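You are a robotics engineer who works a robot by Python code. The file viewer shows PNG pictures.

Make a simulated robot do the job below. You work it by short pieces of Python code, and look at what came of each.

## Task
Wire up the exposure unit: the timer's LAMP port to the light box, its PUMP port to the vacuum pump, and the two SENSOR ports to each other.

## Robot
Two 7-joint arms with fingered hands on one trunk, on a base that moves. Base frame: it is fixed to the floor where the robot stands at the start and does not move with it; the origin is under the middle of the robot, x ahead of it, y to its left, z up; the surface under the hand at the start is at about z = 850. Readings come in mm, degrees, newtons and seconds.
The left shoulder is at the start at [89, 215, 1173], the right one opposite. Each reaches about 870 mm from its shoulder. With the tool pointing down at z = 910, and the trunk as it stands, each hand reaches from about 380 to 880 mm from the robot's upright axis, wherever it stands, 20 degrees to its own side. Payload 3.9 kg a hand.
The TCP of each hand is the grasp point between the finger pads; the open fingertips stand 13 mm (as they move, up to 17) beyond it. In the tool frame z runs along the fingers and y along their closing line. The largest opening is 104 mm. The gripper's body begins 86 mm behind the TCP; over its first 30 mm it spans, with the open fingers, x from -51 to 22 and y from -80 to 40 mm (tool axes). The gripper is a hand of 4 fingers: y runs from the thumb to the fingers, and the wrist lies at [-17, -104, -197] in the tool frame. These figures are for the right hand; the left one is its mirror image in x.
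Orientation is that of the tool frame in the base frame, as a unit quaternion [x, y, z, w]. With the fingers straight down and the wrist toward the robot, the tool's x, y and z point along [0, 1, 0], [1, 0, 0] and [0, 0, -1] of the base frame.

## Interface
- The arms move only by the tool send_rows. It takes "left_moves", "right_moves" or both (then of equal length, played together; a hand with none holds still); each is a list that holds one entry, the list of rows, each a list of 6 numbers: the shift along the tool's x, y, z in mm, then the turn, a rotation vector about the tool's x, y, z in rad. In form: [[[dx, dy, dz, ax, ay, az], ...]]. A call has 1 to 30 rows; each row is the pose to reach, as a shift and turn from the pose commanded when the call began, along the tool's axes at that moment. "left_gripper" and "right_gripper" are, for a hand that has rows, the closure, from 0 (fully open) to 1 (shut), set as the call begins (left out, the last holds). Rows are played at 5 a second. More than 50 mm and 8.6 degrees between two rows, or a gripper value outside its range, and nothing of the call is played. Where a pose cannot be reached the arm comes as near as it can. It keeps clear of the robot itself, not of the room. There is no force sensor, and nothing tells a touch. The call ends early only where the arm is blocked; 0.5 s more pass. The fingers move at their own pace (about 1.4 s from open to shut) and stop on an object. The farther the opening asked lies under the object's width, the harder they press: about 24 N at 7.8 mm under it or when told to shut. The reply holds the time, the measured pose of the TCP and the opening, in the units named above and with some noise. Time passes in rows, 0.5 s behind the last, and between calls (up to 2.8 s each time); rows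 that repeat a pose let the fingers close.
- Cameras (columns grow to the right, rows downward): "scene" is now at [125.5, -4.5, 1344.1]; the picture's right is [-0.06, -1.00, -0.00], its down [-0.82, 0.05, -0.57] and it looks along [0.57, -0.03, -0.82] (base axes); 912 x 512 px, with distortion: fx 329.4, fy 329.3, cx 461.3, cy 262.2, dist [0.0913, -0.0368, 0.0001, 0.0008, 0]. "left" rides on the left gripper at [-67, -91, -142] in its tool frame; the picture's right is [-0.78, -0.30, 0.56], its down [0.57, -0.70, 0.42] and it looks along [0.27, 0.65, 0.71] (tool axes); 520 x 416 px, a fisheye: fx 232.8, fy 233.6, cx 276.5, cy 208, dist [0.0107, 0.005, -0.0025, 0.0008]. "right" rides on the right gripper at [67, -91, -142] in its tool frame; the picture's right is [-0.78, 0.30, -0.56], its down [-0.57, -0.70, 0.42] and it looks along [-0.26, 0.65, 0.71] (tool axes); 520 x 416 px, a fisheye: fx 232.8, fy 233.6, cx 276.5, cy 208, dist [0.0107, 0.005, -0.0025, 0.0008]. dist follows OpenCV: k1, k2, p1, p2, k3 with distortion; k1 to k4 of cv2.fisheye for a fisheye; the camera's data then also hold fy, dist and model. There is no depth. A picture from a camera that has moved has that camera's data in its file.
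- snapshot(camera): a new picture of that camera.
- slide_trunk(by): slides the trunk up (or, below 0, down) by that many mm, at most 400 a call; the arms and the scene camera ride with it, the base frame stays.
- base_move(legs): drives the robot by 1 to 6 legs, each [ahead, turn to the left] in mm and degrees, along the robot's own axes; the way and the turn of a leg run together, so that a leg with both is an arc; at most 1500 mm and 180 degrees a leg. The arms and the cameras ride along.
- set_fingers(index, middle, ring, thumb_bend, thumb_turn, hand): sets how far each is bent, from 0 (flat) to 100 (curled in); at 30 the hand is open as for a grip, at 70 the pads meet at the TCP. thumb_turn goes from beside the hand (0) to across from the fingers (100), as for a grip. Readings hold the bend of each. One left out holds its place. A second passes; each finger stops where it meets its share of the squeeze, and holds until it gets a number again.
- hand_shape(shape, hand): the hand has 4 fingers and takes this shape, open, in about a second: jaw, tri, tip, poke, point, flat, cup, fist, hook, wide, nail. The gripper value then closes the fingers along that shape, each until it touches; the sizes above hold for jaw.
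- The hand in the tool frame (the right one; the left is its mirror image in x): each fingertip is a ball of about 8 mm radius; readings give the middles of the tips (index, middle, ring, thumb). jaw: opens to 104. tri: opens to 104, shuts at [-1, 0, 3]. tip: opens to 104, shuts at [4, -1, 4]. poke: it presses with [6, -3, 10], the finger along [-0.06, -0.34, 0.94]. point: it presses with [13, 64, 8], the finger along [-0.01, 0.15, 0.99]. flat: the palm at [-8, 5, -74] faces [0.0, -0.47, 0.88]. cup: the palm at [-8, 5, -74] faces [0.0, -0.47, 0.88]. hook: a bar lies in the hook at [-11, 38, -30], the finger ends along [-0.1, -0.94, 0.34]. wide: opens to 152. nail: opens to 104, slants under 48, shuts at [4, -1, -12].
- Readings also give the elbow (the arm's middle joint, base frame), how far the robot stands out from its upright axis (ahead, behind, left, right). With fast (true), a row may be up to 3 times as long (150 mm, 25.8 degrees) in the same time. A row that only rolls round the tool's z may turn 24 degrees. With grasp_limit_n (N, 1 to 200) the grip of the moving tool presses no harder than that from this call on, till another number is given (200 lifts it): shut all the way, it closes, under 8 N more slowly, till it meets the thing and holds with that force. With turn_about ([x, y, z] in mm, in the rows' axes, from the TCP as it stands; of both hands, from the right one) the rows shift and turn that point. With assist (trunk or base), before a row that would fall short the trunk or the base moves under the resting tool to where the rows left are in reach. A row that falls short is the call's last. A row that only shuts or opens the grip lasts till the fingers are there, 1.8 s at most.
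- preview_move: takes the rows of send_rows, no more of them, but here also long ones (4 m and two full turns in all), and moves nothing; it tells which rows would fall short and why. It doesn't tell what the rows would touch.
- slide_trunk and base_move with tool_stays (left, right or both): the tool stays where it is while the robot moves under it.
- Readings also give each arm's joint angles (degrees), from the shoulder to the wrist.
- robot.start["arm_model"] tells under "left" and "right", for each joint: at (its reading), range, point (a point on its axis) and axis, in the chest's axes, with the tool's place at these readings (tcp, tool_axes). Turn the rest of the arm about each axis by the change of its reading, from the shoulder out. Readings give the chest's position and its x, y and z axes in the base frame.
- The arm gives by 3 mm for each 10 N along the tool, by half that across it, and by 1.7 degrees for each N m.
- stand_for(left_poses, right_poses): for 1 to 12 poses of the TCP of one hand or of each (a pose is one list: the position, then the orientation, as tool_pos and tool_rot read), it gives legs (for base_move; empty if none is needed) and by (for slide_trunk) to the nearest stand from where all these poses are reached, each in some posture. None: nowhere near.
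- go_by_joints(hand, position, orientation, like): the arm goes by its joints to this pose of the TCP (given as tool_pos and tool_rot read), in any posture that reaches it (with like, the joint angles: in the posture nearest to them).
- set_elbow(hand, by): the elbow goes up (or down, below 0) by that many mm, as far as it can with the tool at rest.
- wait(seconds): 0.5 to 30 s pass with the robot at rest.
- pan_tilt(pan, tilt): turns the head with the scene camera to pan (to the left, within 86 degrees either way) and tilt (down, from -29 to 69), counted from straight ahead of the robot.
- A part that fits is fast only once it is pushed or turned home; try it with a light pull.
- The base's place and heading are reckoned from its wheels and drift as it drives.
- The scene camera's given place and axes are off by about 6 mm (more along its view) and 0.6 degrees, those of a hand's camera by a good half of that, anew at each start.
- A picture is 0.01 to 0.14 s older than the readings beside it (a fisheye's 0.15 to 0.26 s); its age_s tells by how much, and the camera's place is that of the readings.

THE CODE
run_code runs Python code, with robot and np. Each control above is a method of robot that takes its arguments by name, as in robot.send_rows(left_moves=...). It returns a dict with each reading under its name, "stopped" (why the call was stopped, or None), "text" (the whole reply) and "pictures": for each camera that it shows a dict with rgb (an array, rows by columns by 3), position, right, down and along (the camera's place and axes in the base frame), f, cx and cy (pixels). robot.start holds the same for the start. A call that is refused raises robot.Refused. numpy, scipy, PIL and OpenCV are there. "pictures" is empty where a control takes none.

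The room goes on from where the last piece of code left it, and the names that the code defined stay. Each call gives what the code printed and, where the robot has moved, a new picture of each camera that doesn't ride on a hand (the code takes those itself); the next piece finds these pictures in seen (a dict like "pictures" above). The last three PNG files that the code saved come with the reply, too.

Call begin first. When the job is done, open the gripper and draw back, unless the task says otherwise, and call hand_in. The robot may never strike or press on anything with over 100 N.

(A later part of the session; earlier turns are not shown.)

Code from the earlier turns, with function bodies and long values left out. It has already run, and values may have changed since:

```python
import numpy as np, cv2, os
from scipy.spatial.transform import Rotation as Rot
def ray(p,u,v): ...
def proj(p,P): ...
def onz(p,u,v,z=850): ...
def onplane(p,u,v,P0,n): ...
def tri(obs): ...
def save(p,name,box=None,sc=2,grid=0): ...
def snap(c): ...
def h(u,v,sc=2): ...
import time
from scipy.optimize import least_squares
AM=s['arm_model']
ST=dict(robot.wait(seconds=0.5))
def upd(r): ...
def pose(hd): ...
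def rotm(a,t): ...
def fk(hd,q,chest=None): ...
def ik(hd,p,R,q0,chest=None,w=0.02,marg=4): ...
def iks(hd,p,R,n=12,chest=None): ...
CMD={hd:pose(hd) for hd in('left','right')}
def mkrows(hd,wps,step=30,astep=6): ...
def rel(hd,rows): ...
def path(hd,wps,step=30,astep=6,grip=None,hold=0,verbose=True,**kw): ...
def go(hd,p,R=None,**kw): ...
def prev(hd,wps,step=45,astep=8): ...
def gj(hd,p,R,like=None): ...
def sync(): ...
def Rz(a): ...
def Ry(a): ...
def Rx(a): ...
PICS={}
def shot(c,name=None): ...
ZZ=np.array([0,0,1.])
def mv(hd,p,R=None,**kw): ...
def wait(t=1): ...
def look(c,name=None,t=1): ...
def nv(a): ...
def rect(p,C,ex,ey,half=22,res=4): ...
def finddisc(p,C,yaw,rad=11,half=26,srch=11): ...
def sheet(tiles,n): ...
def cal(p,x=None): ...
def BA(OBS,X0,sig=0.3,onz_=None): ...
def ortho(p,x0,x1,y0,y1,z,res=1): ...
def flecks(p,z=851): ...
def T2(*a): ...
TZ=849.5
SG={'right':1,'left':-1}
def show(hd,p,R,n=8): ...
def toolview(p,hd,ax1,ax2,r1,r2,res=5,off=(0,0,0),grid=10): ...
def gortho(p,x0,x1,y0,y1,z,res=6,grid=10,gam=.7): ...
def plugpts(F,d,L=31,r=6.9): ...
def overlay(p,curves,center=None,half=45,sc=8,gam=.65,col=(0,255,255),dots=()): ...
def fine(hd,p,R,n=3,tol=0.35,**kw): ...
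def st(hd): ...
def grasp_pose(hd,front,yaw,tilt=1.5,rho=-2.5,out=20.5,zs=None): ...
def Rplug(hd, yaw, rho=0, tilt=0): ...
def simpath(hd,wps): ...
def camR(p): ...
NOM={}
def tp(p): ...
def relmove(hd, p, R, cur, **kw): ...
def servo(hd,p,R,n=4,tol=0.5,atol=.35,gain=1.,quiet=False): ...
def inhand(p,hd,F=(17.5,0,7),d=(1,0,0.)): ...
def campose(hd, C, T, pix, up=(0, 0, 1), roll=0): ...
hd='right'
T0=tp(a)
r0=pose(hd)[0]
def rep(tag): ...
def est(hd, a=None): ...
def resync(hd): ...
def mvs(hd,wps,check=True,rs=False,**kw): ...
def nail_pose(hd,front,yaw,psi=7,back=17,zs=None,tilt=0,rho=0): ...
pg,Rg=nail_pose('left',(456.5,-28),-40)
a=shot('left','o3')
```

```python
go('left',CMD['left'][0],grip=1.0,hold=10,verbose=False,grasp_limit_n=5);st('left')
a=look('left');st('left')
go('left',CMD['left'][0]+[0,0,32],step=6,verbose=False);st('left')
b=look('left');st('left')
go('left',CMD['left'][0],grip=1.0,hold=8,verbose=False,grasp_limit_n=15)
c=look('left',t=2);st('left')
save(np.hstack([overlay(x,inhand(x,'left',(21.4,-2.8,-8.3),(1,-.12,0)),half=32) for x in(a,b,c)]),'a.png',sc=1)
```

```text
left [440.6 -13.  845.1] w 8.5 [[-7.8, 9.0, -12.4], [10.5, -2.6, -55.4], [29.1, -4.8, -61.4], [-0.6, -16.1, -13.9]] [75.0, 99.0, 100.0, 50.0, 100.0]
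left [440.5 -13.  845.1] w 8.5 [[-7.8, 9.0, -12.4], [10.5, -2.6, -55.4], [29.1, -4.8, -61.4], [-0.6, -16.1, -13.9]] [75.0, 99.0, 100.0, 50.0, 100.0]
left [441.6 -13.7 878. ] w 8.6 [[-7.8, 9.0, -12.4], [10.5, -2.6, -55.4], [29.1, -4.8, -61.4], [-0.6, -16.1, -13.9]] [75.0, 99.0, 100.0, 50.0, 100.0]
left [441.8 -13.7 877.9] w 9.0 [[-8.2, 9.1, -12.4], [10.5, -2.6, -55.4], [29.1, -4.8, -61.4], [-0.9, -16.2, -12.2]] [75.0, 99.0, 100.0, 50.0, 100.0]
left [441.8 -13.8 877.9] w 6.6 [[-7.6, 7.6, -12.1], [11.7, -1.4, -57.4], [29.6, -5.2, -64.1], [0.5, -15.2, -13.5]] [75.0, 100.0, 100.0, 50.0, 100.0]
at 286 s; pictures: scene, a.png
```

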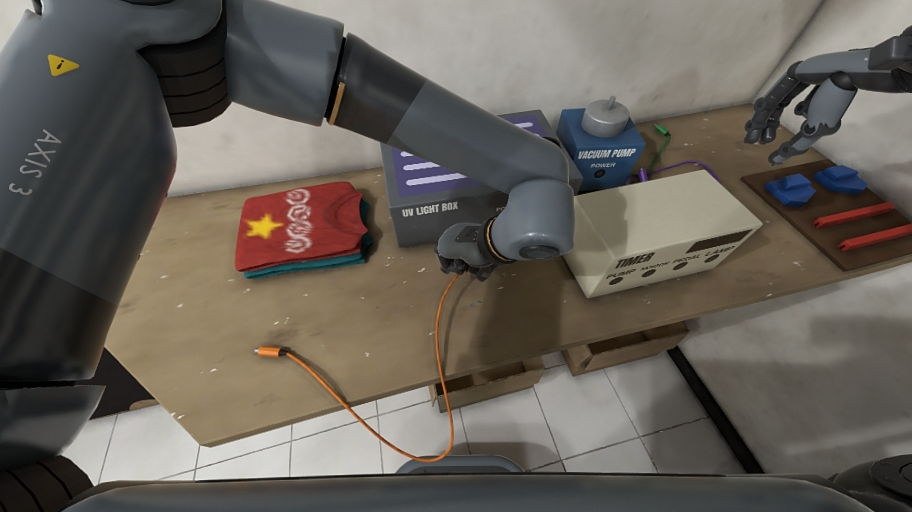

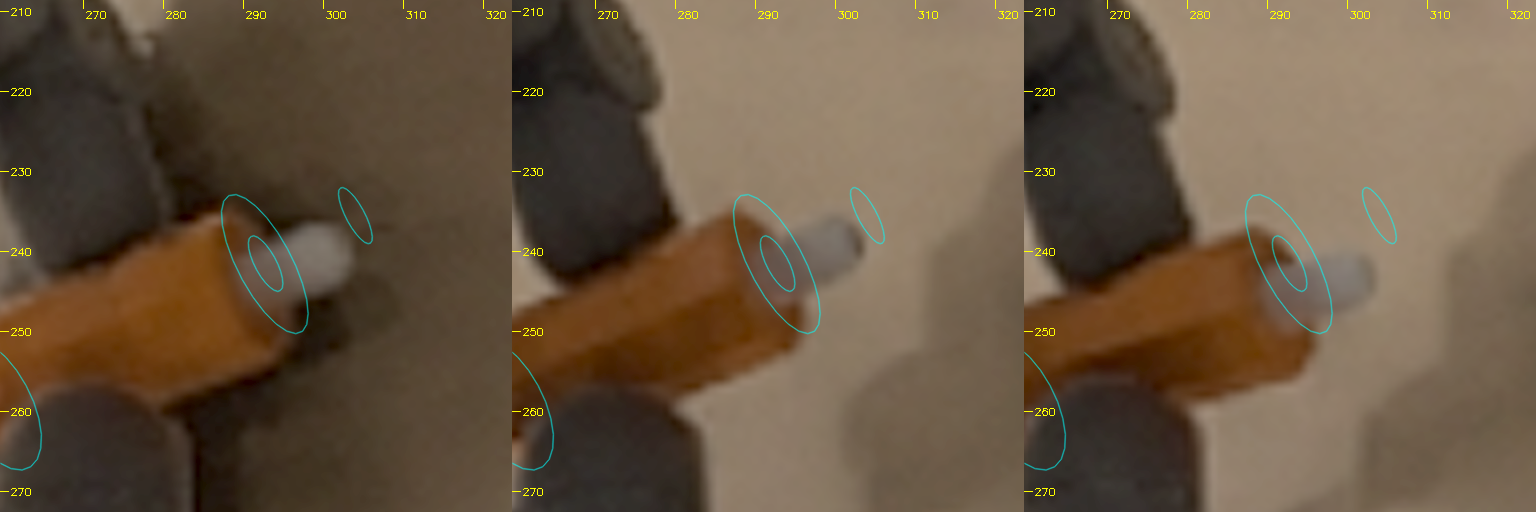

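```python
HS=np.array([[-17,-104,-197,62],[-17,-64,-143,44],[-13,-25,-105,37],[-13,20,-80,37],[-12,38,-40,26],[-30,25,-25,20],[4,24,-12,17],[8,-36,-65,20],[0,-36,-25,17],[0,-20,-6,14],[0,15,0,14],[67,-91,-142,27],[30,-78,-145,18]],float)
def hs(hd,p,R):
    m=np.array([SG[hd],1,1]);return (HS[:,:3]*m)@R.T+p,HS[:,3]
def armsph(hd,q,chest=None):
    pts=fk(hd,q,chest)[2];a=[pts[1]+(pts[3]-pts[1])*t for t in(.5,.75,1)];b=[pts[4]+(pts[5]-pts[4])*t for t in(0,.25,.5,.75)]
    return np.array(a+b),np.array([62,62,66,55,50,48,48.])
def mkbox(c0,yaw,dep,wid,z0,z1):  # c0: front-left corner
    n=nv(yaw);u=nv(yaw+90);c=np.array([c0[0],c0[1],0])+n*dep/2-u*wid/2+[0,0,(z0+z1)/2];return c,np.stack([n,u,ZZ]),np.array([dep/2,wid/2,(z1-z0)/2])
BOX={'timer':mkbox((396,-218),14.6,127,240,850,971.5),'light':mkbox((509,112),11.6,216,337,850,961.5),'pump':mkbox((658.5,-226),3.4,128,125,850,962.5),'cyl':mkbox((685,-242),3.4,84,84,950,1035),
 'table':mkbox((110,640),14.5,500,1560,825,849.5),'board':mkbox((450,-655),14.5,245,210,850,890),'wallB':mkbox((540,1000),14.1,200,2400,0,2500),'wallR':mkbox((-600,-1150),14.2,1800,200,0,2500),
 'shelf':mkbox((-400,-760),14.3,1340,340,1365,1500),'fan':mkbox((-260,-660),14.3,330,300,0,1310),'cab':mkbox((-330,-690),14.3,400,400,0,870),'shirt':mkbox((436,380),10,170,215,850,885)}
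def sdbox(Pt,b):
    q=np.abs((Pt-b[0])@b[1].T)-b[2];return np.linalg.norm(np.maximum(q,0),axis=-1)+np.minimum(q.max(-1),0)
def clear(hd,p,R,q=None,other=None,chest=None):
    c,r=hs(hd,p,R)
    if q is not None: c2,r2=armsph(hd,q,chest);c=np.vstack([c,c2]);r=np.r_[r,r2]
    out={k:(sdbox(c,b)-r) for k,b in BOX.items()}
    if other is not None: out['other']=(np.linalg.norm(c[:,None]-other[0][None],axis=2)-r[:,None]-other[1][None]).min(1)
    return out
OT={'left':'right','right':'left'}
def body(hd,p=None,R=None,q=None):
    if p is None: p,R=CMD[hd];q=ST[hd+'_joint angles']
    c,r=hs(hd,p,R);c2,r2=armsph(hd,q);return np.vstack([c,c2]),np.r_[r,r2]
def mincl(d): k=min(d,key=lambda k:d[k].min());return k,int(d[k].argmin()),round(float(d[k].min()))
def simpath(hd,wps,every=3):
    q=np.array(ST[hd+'_joint angles']);rows=mkrows(hd,wps,30,8);ot=body(OT[hd]);worst=('',0,1e9)
    for i,(p,R) in enumerate(rows):
        q,e=ik(hd,p,R,q);m=mincl(clear(hd,p,R,q,ot))
        if m[2]<worst[2]:worst=m
        if i%every==0 or i==len(rows)-1: pts=fk(hd,q)[2];print(np.round(p),round(e,1),np.round(q),'el',np.round(pts[3]),m)
    print('worst',worst);return worst
def campix(hd,p,R,T):
    p0=dict(PICS['r2' if hd=='right' else 'l3']);t,Rn=NOM[hd];p0['position']=p+R@t;p0['right'],p0['down'],p0['along']=(R@Rn).T
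    return proj(p0,T),p0['position']
def observer(hd,T,vdir,dist=170,other=None,marg=22,starts=6,wq=1.):
    # joint angles that put hd's camera near T+dist*vdir, with T seen in the free part of its picture
    T=np.array(T,float);vdir=np.array(vdir,float);vdir/=np.linalg.norm(vdir);other=other or body(OT[hd]);rg=np.array(AM[hd]['range']);qn=np.array(ST[hd+'_joint angles']);mid=rg.mean(1);half=(rg[:,1]-rg[:,0])/2
    def f(q):
        p,R,_=fk(hd,q);uv,C=campix(hd,p,R,T);v=C-T;d=np.linalg.norm(v);u=uv[0] if hd=='right' else 553-uv[0]
        cl=np.concatenate(list(clear(hd,p,R,q,other).values()))
        return np.r_[(v/d-vdir)*60,(d-dist)/8,max(np.hypot(u-276,uv[1]-208)-170,0)/5,max(u-215-max(110-uv[1],0),0)/5,max(uv[1]-330,0)/5,np.minimum(cl-marg,0)/2,wq*(q-qn)/60,3*((q-mid)/half)**7]
    rs=np.random.RandomState(1);out=[]
    for i in range(starts):
        q0=np.clip(qn+(rs.randn(7)*30 if i else 0),rg[:,0]+9,rg[:,1]-9);so=least_squares(f,q0,bounds=(rg[:,0]+8,rg[:,1]-8),max_nfev=40);out.append((so.cost,so.x))
    out.sort(key=lambda x:x[0]);res=[]
    for c,q in out[:3]:
        p,R,_=fk(hd,q);uv,C=campix(hd,p,R,T);v=C-T
        with np.printoptions(precision=2): print(round(c,1),np.round(q),'tcp',np.round(p),'uv',np.round(uv),'dist',round(np.linalg.norm(v)),v/np.linalg.norm(v),mincl(clear(hd,p,R,q,other)))
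        res.append((p,R,q))
    return res
go('left',CMD['left'][0],grip=1.0,verbose=False,grasp_limit_n=12)
mvs('left',[((440,-60,930),Rplug('left',-10,15)),((440,-70,930),Rplug('left',15,40))],step=12,astep=4);st('left')
t0=time.time();ob=observer('right',(455,-70,935),(-0.45,-1,0.35));print(time.time()-t0)
```

```text
left at [441.2 -69.7 931.7] err [1.2 0.3 1.7] 0.75 w 6.2 q [ 96.1  42.6 -89.8 101.3 -79.3  71.6   0.5] el [361.7, 302.6, 1230.9]
left [441.2 -69.7 931.7] w 6.2 [[-7.6, 7.6, -12.1], [11.7, -1.4, -57.4], [29.6, -5.2, -64.1], [0.5, -15.2, -13.5]] [75.0, 100.0, 100.0, 50.0, 100.0]
16.9 [ 12.  93. -37. 132.  50.  26.   3.] tcp [ 516. -141. 1023.] uv [125. 219.] dist 208 [-0.41 -0.85  0.33] ('timer', 11, 18)
16.9 [ 12.  92. -37. 132.  49.  26.   3.] tcp [ 516. -140. 1023.] uv [125. 219.] dist 207 [-0.41 -0.85  0.33] ('timer', 11, 18)
17.2 [ 10.  91. -33. 133.  33.  16.   5.] tcp [ 513. -134. 1014.] uv [154. 186.] dist 207 [-0.41 -0.85  0.33] ('timer', 11, 18)
1.829369306564331
at 290 s; pictures: scene
```

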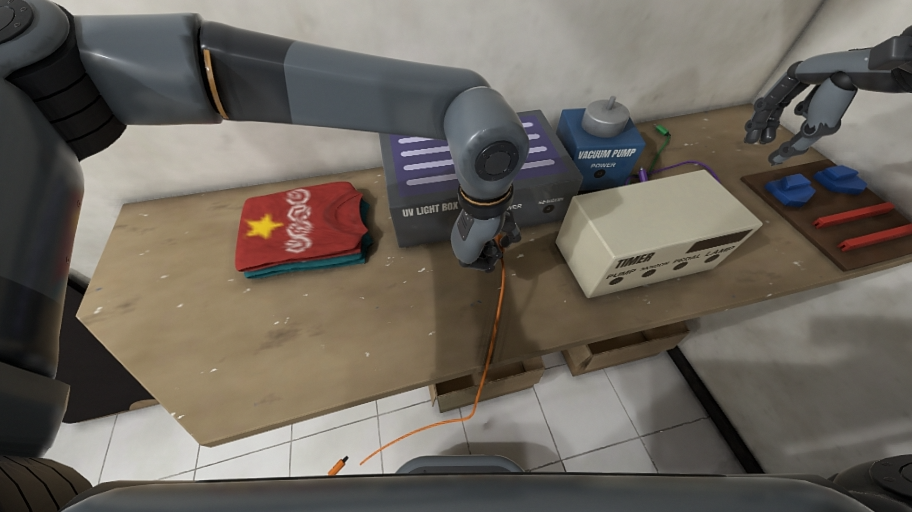

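```python
wait(4);st('left');a=shot('left');save(a,'a.png');b=shot('scene');save(b,'b.png',(330,200,620,512),3)
```

```text
left [441.1 -69.9 931.6] w 6.4 [[-7.6, 7.6, -12.1], [11.7, -1.4, -57.4], [29.6, -5.2, -64.1], [0.5, -15.2, -13.5]] [75.0, 100.0, 100.0, 50.0, 100.0]
at 297 s; pictures: scene, a.png, b.png
```

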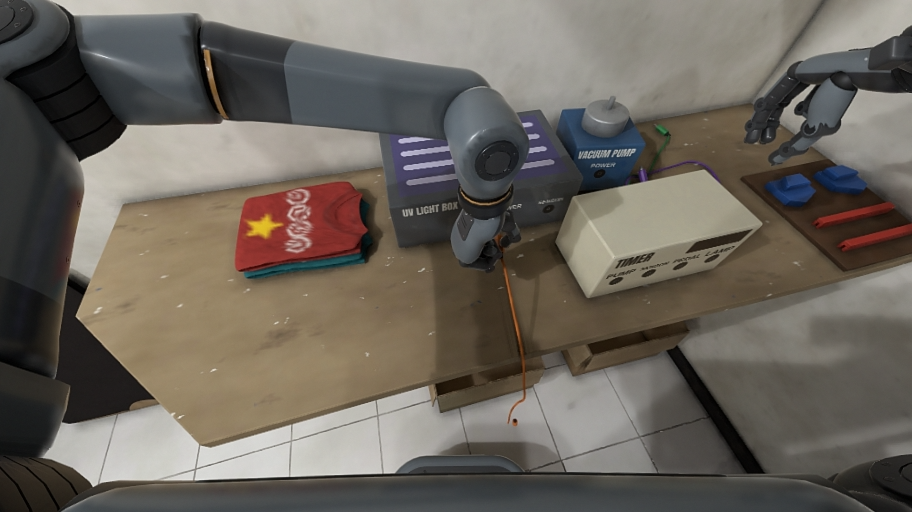

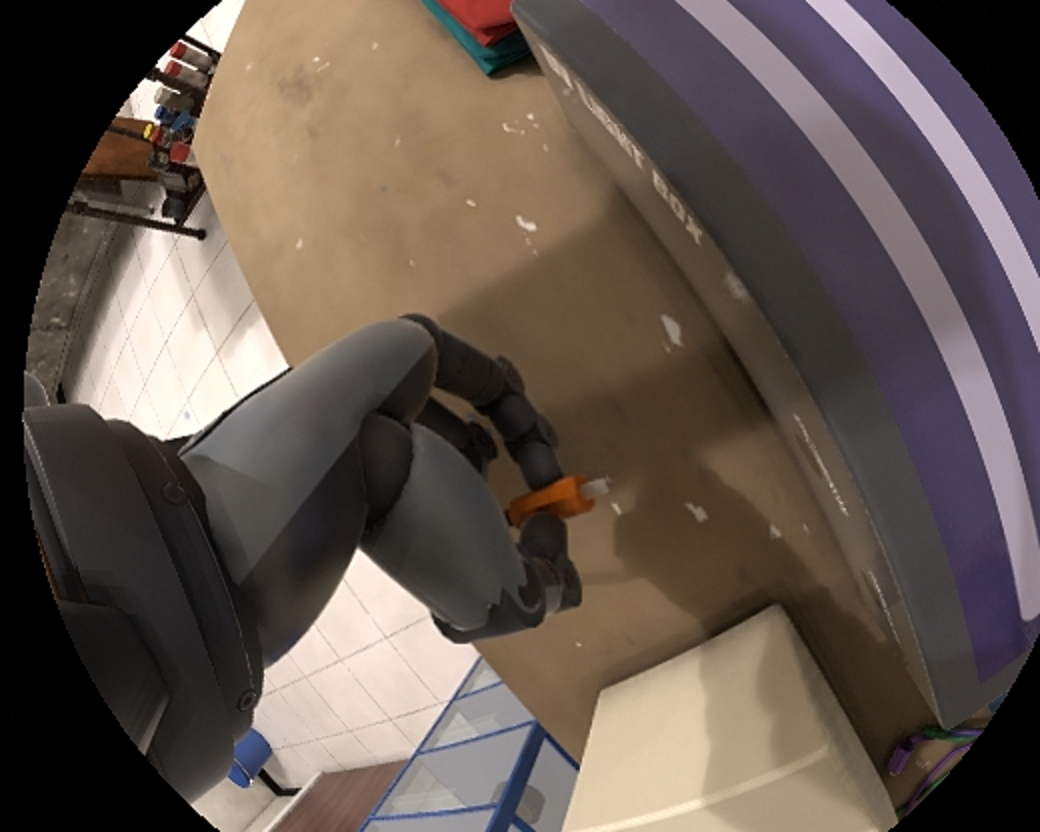

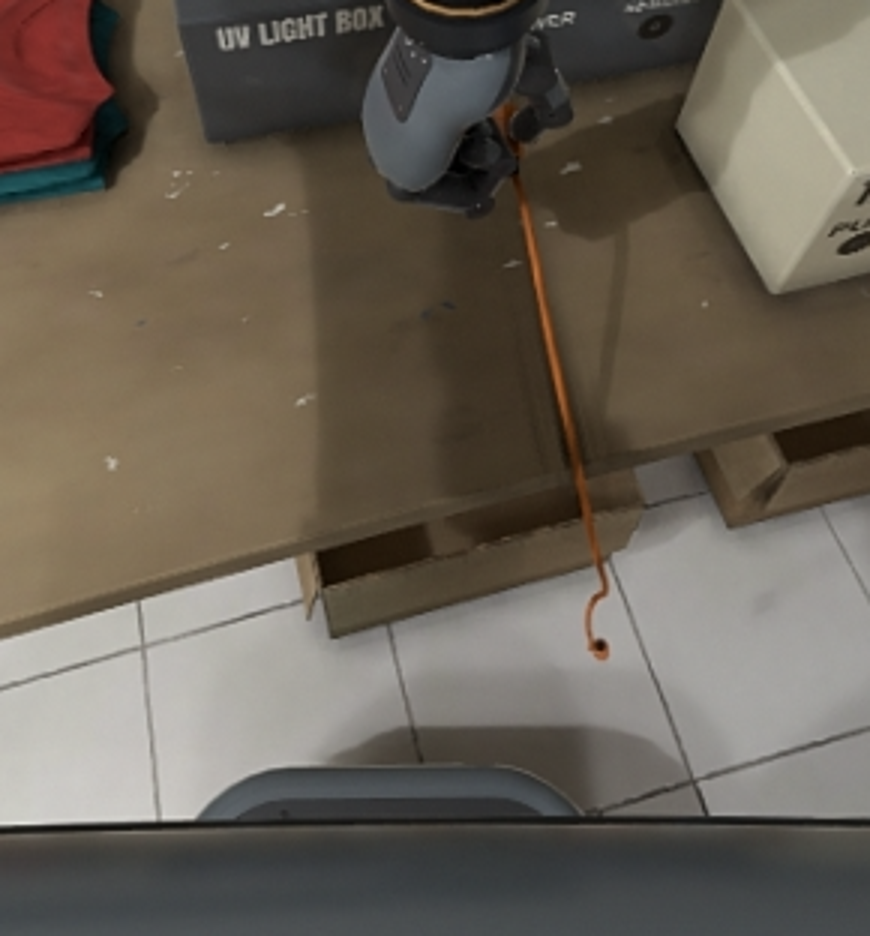

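```python
PICS['o4']=a
w=[((380,-90,1000),Rplug('left',0,35)),((310,-115,1120),Rplug('left',-20,35)),((292,-125,1220),Rplug('left',-30,35))]
simpath('left',w)
mvs('left',w,step=12,astep=3);st('left')
upd(robot.pan_tilt(pan=-30,tilt=50))
b=look('scene','o5');a=shot('left','o6')
t,R=tp(a);save(np.hstack([overlay(x,plugpts(t+R@np.array([-21.4,-2.8,-8.3]),R@np.array([-1,-.12,0])),half=45) for x in(a,b)]),'a.png',sc=1)
```

```text
[425. -75. 948.] 0.0 [101.  42. -92. 103. -76.  72.  -1.] el [ 361.  291. 1254.] ('table', 10, 75)
[ 380.  -90. 1000.] 0.0 [111.  41. -92. 105. -67.  76.  -8.] el [ 348.  270. 1301.] ('timer', 9, 110)
[ 338. -105. 1072.] 0.0 [120.  42. -88. 106. -58.  81. -18.] el [ 326.  265. 1343.] ('timer', 10, 151)
[ 306. -118. 1145.] 0.0 [128.  43. -84. 103. -50.  87. -29.] el [ 301.  257. 1376.] ('other', 11, 166)
[ 292. -125. 1220.] 0.0 [135.  42. -83.  94. -43.  95. -39.] el [ 277.  249. 1402.] ('other', 8, 190)
worst ('table', 10, 75)
left at [ 295.4 -126.  1222.2] err [ 3.4 -1.   2.2] 0.45 w 6.1 q [121.6  37.2 -66.3  91.5 -54.6 104.  -32. ] el [322.6, 238.8, 1353.1]
left [ 295.4 -126.  1222.2] w 6.1 [[-7.6, 7.6, -12.1], [11.7, -1.4, -57.4], [29.6, -5.2, -64.1], [0.5, -15.2, -13.5]] [75.0, 100.0, 100.0, 50.0, 100.0]
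at 309 s; pictures: scene, a.png
```

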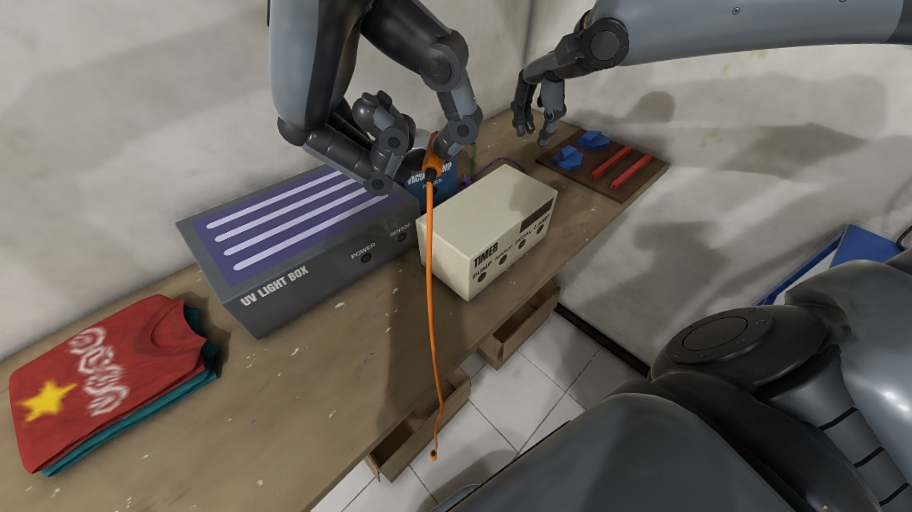

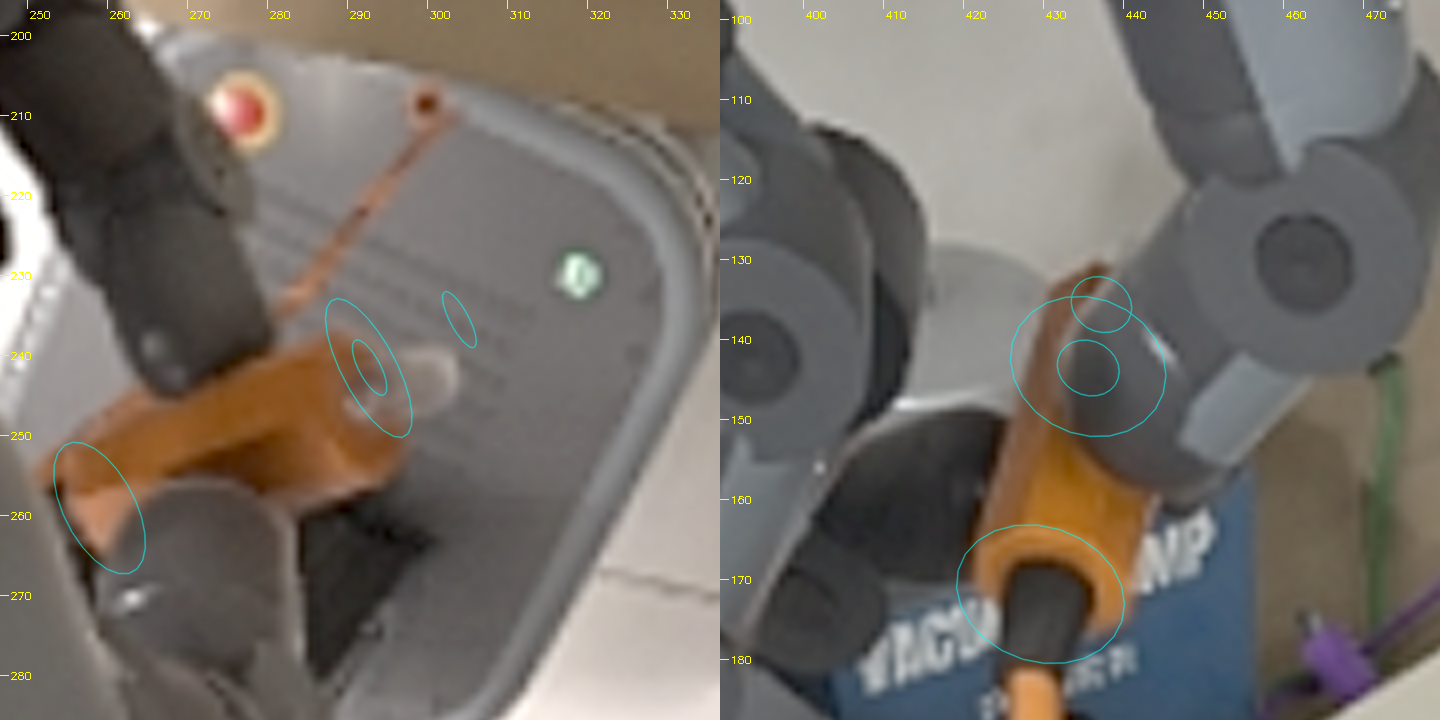

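```python
def trunk(by):
    z0=ST['chest position'][2];r=upd(robot.slide_trunk(by=by));wait(.5)
    for hd in CMD: resync(hd)
    print('chest',ST['chest position'],ST['trunk travel left (down, up)'])
print(mincl(clear('right',CMD['right'][0]+[0,0,325],CMD['right'][1])),ST['right_elbow'],ST['trunk travel left (down, up)'])
trunk(160);st('left');trunk(160);st('left')
upd(robot.pan_tilt(pan=0,tilt=55))
b=look('scene');a=shot('left');save(a,'a.png')
```

```text
('shelf', 5, 71) [48.0, -440.8, 1342.8] [-604.0, 336.0]
chest [0.5, 0.2, 1310.5] [-764.0, 176.0]
left [ 295.7 -125.6 1381.2] w 5.7 [[-7.6, 7.6, -12.1], [11.7, -1.4, -57.4], [29.6, -5.2, -64.1], [0.5, -15.2, -13.5]] [75.0, 100.0, 100.0, 50.0, 100.0]
chest [0.4, 0.5, 1472.1] [-924.0, 16.0]
left [ 294.8 -124.8 1540.9] w 5.7 [[-7.6, 7.6, -12.1], [11.7, -1.4, -57.4], [29.6, -5.2, -64.1], [0.5, -15.2, -13.5]] [75.0, 100.0, 100.0, 50.0, 100.0]
at 324 s; pictures: scene, a.png
```

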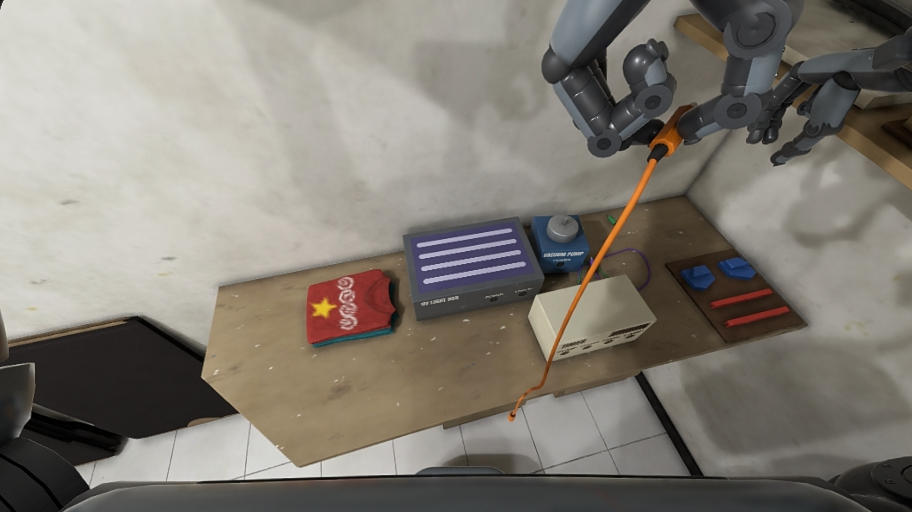

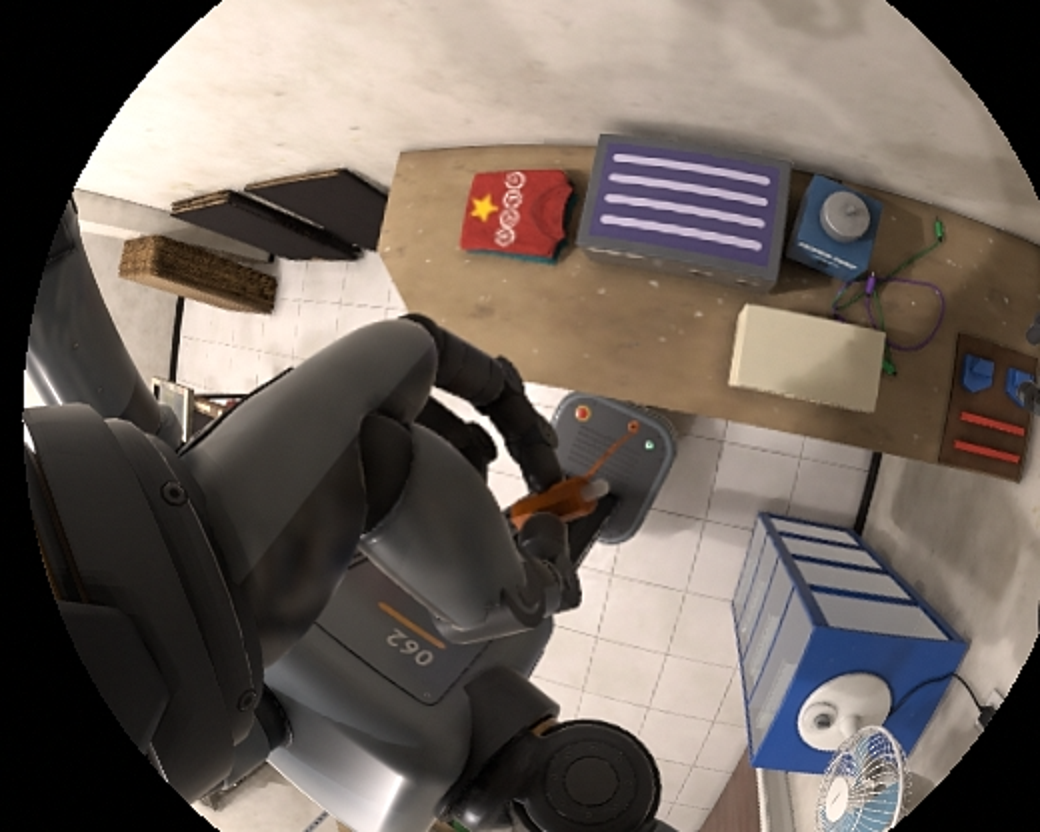

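```python
print(tri([(cal(b),513,416),(cal(a),*h(633,427))]))
upd(robot.pan_tilt(pan=45,tilt=-5));c=look('scene');save(c,'a.png',sc=1.3)
upd(robot.pan_tilt(pan=35,tilt=55))
```

```text
(array([ 262.1, -100.9,  948.6]), [6.2, 6.2])
at 330 s; pictures: scene, a.png
```

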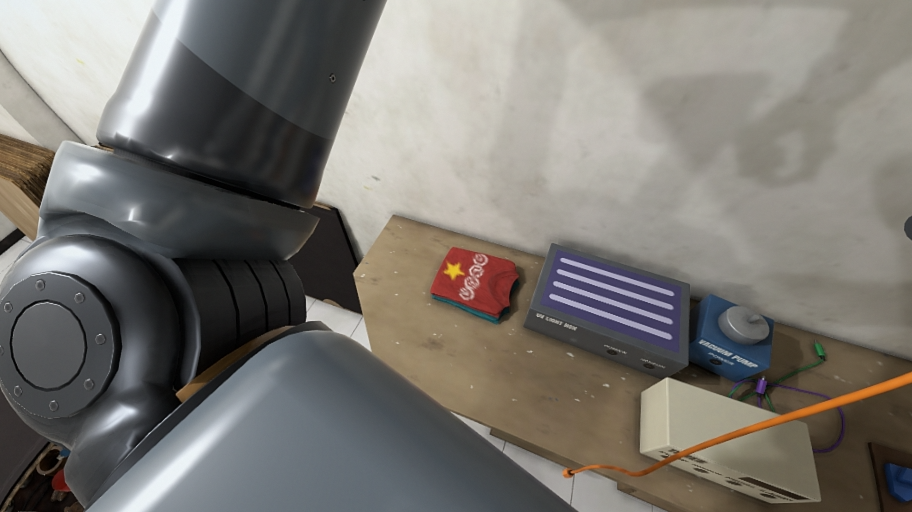

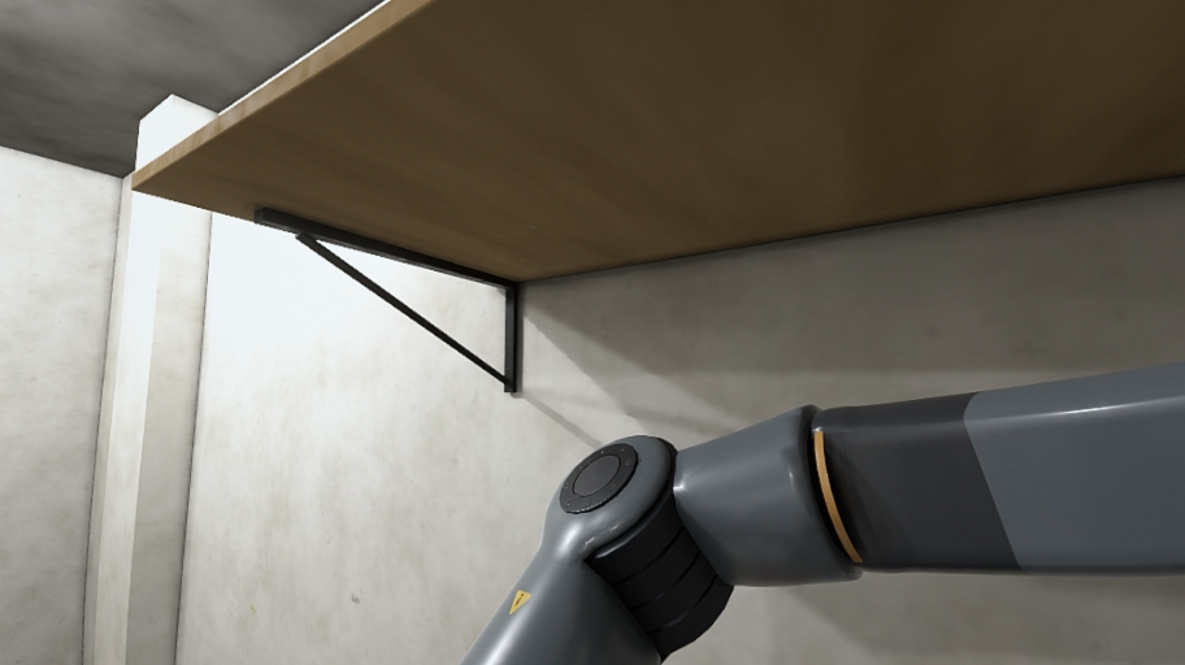

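```python
w=[((390,-60,1525),Rplug('left',-25,35)),((400,150,1515),Rplug('left',-10,35)),((395,380,1510),Rplug('left',10,35))]
simpath('left',w,5)
mvs('left',w,step=14,astep=3);st('left')
b=look('scene',t=3);a=shot('left');save(a,'a.png')
```

```text
[ 319. -109. 1537.] 0.0 [134.  45. -85.  94. -44.  95. -42.] el [ 278.  263. 1717.] ('other', 8, 189)
[ 392.   -8. 1522.] 0.0 [129.  61. -91.  98. -50.  96. -49.] el [ 265.  341. 1695.] ('other', 8, 268)
[ 399.  124. 1516.] 0.0 [125.  84. -91. 108. -56. 102. -52.] el [ 205.  432. 1655.] ('wallB', 11, 260)
[ 398.  265. 1512.] 0.0 [116. 105. -86. 108. -64. 111. -60.] el [ 127.  484. 1605.] ('wallB', 11, 224)
[ 395.  380. 1510.] 0.0 [ 38. 129. -25.  98. -55. 103. -78.] el [  46.  457. 1644.] ('wallB', 11, 197)
worst ('other', 8, 189)
left at [ 395.4  380.8 1509.3] err [ 0.4  0.8 -0.7] 0.39 w 5.7 q [ 90.5 115.8 -65.6  99.6 -68.7 113.5 -71. ] el [72.5, 488.9, 1587.3]
left [ 395.4  380.8 1509.3] w 5.7 [[-7.6, 7.6, -12.1], [11.7, -1.4, -57.4], [29.6, -5.2, -64.1], [0.5, -15.2, -13.5]] [75.0, 100.0, 100.0, 50.0, 100.0]
at 343 s; pictures: scene, a.png
```

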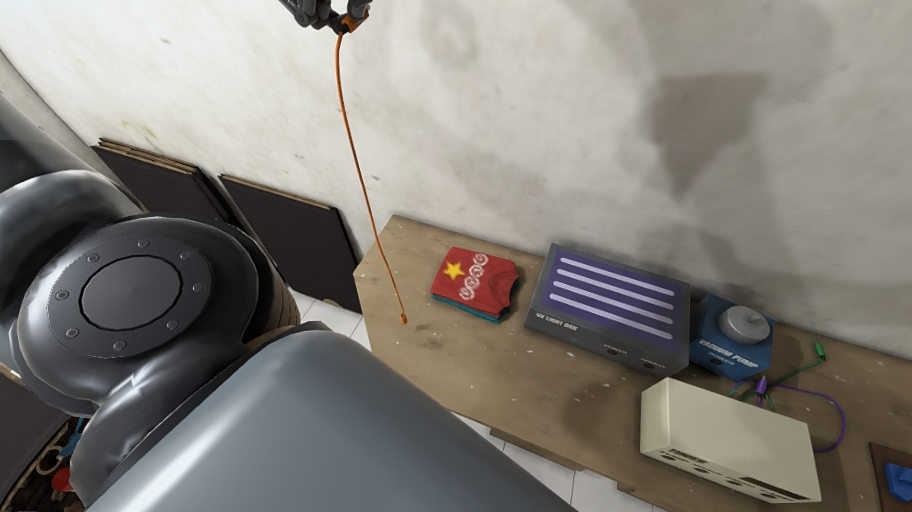

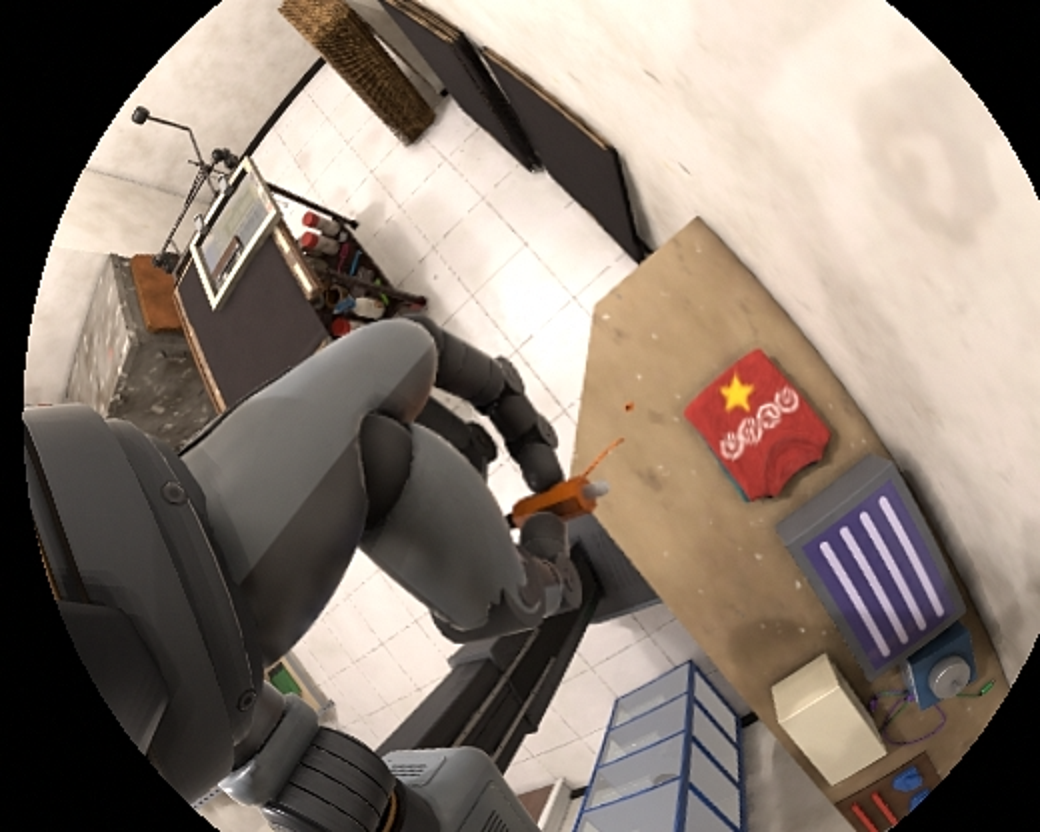

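```python
wait(6)
mvs('left',[((395,375,1470),Rplug('left',10,35)),((400,330,1440),Rplug('left',5,35)),((410,250,1400),Rplug('left',0,35)),((435,110,1300),Rplug('left',0,35))],step=12,astep=3);st('left')
b=look('scene');save(b,'a.png',sc=1.3)
upd(robot.slide_trunk(by=-170,tool_stays='left'));wait(.5);resync('left');resync('right');print(CMD['left'][0],ST['chest position'],ST['left_elbow'])
```

```text
left at [ 434.1  108.4 1299.6] err [-0.9 -1.6 -0.4] 0.58 w 5.7 q [ 87.   76.3 -79.6 116.9 -79.6  84.6 -31.6] el [260.9, 440.4, 1557.1]
left [ 434.1  108.4 1299.6] w 5.7 [[-7.6, 7.6, -12.1], [11.7, -1.4, -57.4], [29.6, -5.2, -64.1], [0.5, -15.2, -13.5]] [75.0, 100.0, 100.0, 50.0, 100.0]
[ 434.9  108.2 1300.9] [1.0, 0.2, 1302.8] [256.3, 425.6, 1440.1]
at 366 s; pictures: scene, a.png
```

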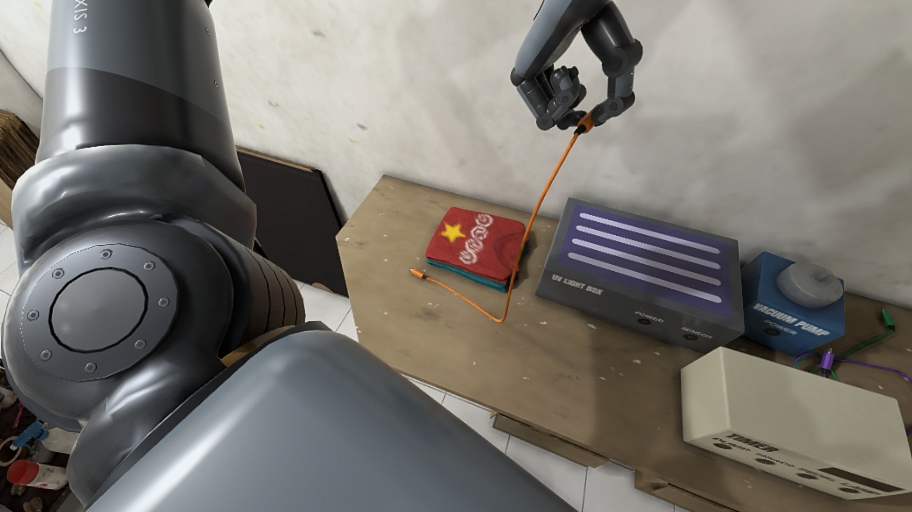

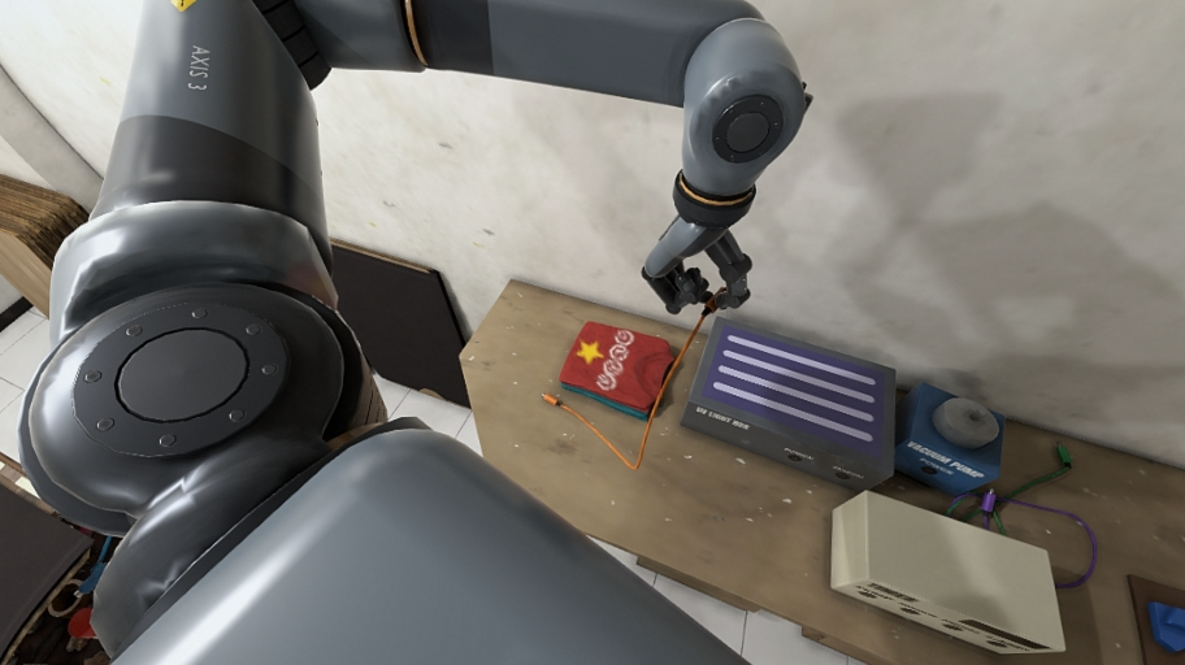

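```python
mvs('left',[((465,-20,1180),Rplug('left',0,35)),((470,-70,1100),Rplug('left',0,35))],step=12,astep=3);st('left')
upd(robot.slide_trunk(by=-150,tool_stays='left'));wait(.5);resync('left');resync('right');print(CMD['left'][0],ST['chest position'],ST['left_elbow'])
upd(robot.pan_tilt(pan=0,tilt=55))
w=[((470,-100,1020),Rplug('left',10,40)),((460,-110,960),Rplug('left',20,45))]
simpath('left',w);mvs('left',w,step=12,astep=3);st('left')
a=look('left','o7');save(a,'a.png')
```

```text
left at [ 470.   -70.5 1099.5] err [ 0.  -0.5 -0.5] 0.2 w 6.5 q [ 94.1  39.  -84.3  91.6 -80.8  82.6 -19.8] el [368.7, 288.7, 1368.8]
left [ 470.   -70.5 1099.5] w 6.5 [[-7.6, 7.6, -12.1], [11.7, -1.4, -57.4], [29.6, -5.2, -64.1], [0.1, -15.3, -12.7]] [75.0, 100.0, 100.0, 50.0, 100.0]
[ 471.   -69.8 1099.8] [-0.3, 0.6, 1151.5] [354.3, 285.7, 1286.1]
[ 471.  -80. 1073.] 0.0 [116.  43. -93.  89. -60.  83. -23.] el [ 335.  275. 1320.] ('light', 6, 110)
[ 467. -103. 1000.] 0.0 [105.  39. -90.  93. -69.  74.  -6.] el [ 358.  273. 1272.] ('light', 6, 70)
[ 460. -110.  960.] 0.0 [100.  38. -89.  96. -77.  69.   5.] el [ 366.  276. 1242.] ('timer', 9, 65)
worst ('timer', 9, 65)
left at [ 458.3 -110.1  958.9] err [-1.7 -0.1 -1.1] 0.58 w 6.3 q [ 95.2  37.9 -83.8  96.3 -81.2  73.2   6.6] el [371.9, 278.2, 1223.3]
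left [ 458.3 -110.1  958.9] w 6.3 [[-7.6, 7.6, -12.1], [11.7, -1.4, -57.4], [29.6, -5.2, -64.1], [0.1, -15.3, -12.7]] [75.0, 100.0, 100.0, 50.0, 100.0]
at 382 s; pictures: scene, a.png
```

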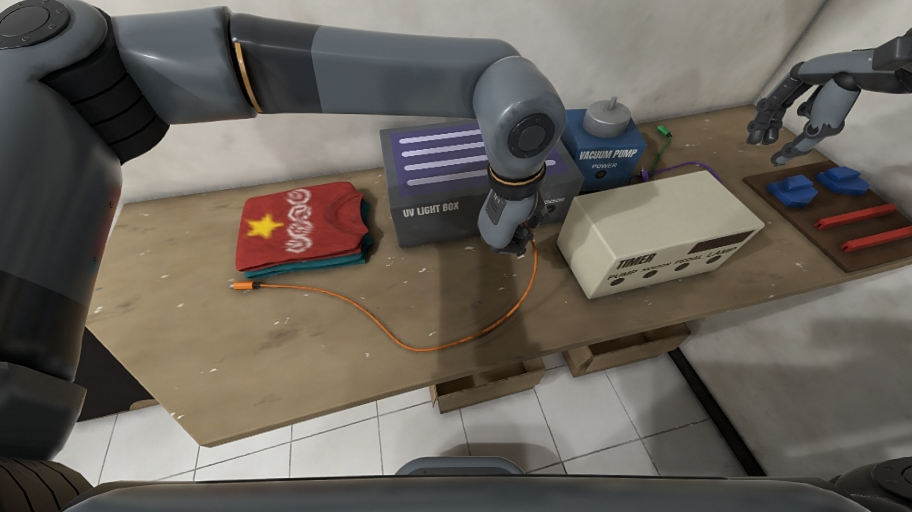

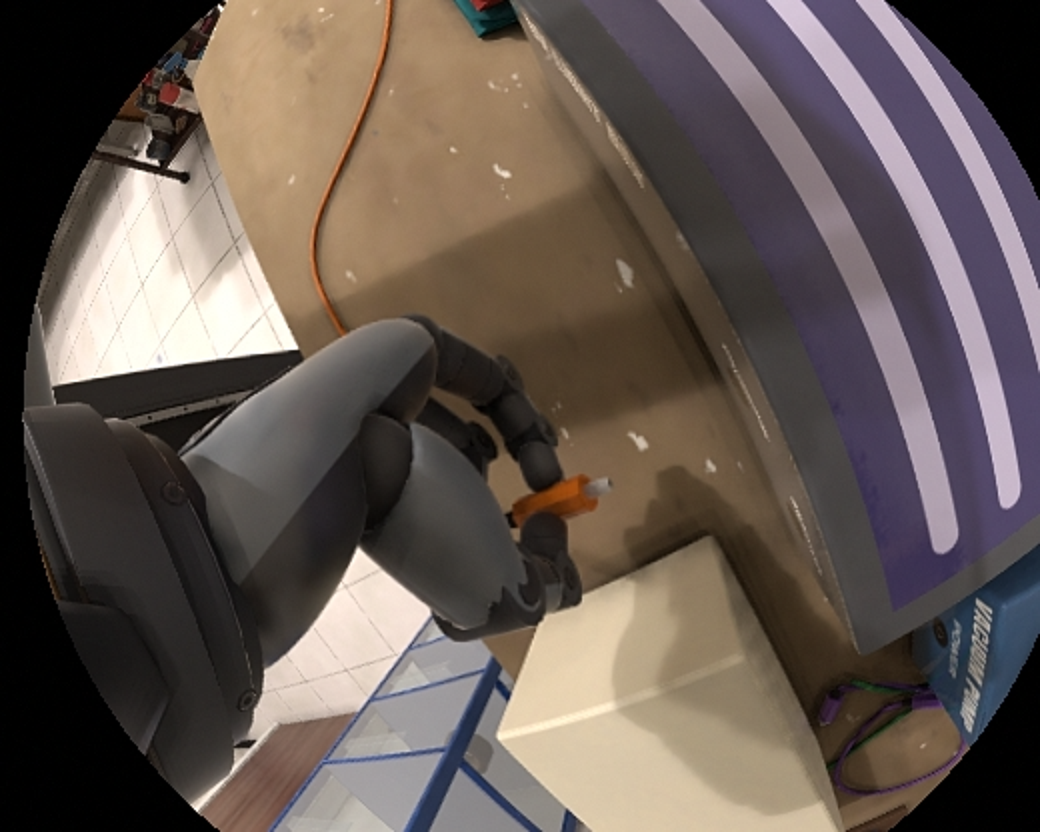

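```python
ob=observer('right',(475,-115,965),(0.2,-1,0.35),dist=165,starts=10)
ob2=observer('right',(475,-115,965),(-0.3,-1,0.3),dist=165,starts=10)
print(ST['right_joint angles'])
```

```text
2.7 [ 36.  67. -29. 113. 104. -41. -88.] tcp [ 625. -134.  996.] uv [240.  42.] dist 167 [ 0.18 -0.93  0.33] ('timer', 11, 22)
2.7 [ 49.  88. -66. 121.  23.  16. -38.] tcp [ 599. -118. 1058.] uv [287.  38.] dist 167 [ 0.18 -0.93  0.33] ('timer', 11, 22)
2.7 [ 49.  88. -66. 121.  23.  16. -38.] tcp [ 599. -118. 1058.] uv [287.  38.] dist 167 [ 0.18 -0.93  0.33] ('timer', 11, 22)
4.0 [ 29.  94. -43. 127.  68.   1. -18.] tcp [ 593. -202. 1003.] uv [158.  86.] dist 176 [-0.27 -0.91  0.3 ] ('timer', 11, 20)
4.0 [ 29.  94. -43. 127.  68.   1. -18.] tcp [ 593. -202. 1003.] uv [158.  86.] dist 176 [-0.27 -0.91  0.3 ] ('timer', 11, 20)
4.0 [ 27.  93. -42. 127.  64.   1. -15.] tcp [ 593. -203. 1003.] uv [159.  84.] dist 176 [-0.27 -0.91  0.3 ] ('timer', 11, 20)
[28.7, 133.8, -28.5, 127.1, 109.5, -38.3, 28.8]
at 382 s; pictures: none, as the robot has not moved
```

```python
p,R,q=ob[0]
w=[((600,-330,1080),Rot.from_matrix([CMD['right'][1],R]).mean().as_matrix()),(p+[0,-40,50],R),(p,R)]
if simpath('right',w)[2]>15:
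    mvs('right',w,step=20,astep=5)
    a=look('right','o8');b=shot('left','o9');save(a,'a.png')
```

```text
[ 510. -392. 1079.] 0.0 [ 61. 122. -56. 129.  95. -46.  28.] el [  51. -480. 1284.] ('fan', 15, 33)
[ 549. -365. 1079.] 0.0 [ 54. 118. -51. 127.  95. -34.  10.] el [  71. -485. 1277.] ('fan', 15, 28)
[ 587. -339. 1080.] 0.0 [  5. 104.   2. 119.  99. -33. -16.] el [ 102. -502. 1225.] ('fan', 15, 22)
[ 606. -291. 1072.] 0.0 [ 17.  71.   2. 118.  87. -53. -40.] el [ 153. -491. 1075.] ('fan', 15, 62)
[ 616. -233. 1059.] 0.0 [ 22.  61.  -1. 116.  91. -57. -64.] el [ 184. -467. 1040.] ('cyl', 10, 64)
[ 625. -174. 1046.] 0.0 [ 29.  54.  -7. 111.  97. -63. -87.] el [ 219. -441. 1023.] ('cyl', 8, 59)
[ 625. -134.  996.] 0.0 [ 27.  50. -14. 113.  89. -57. -86.] el [ 217. -427. 1001.] ('timer', 11, 22)
worst ('fan', 15, 22)
right at [ 621.6 -134.   993.2] err [-3.5  0.5 -2.8] 0.46 w 24.8 q [ 37.9  69.7 -31.9 113.9 106.7 -39.1 -88.6] el [220.2, -470.7, 1091.6]
at 389 s; pictures: scene, a.png
```

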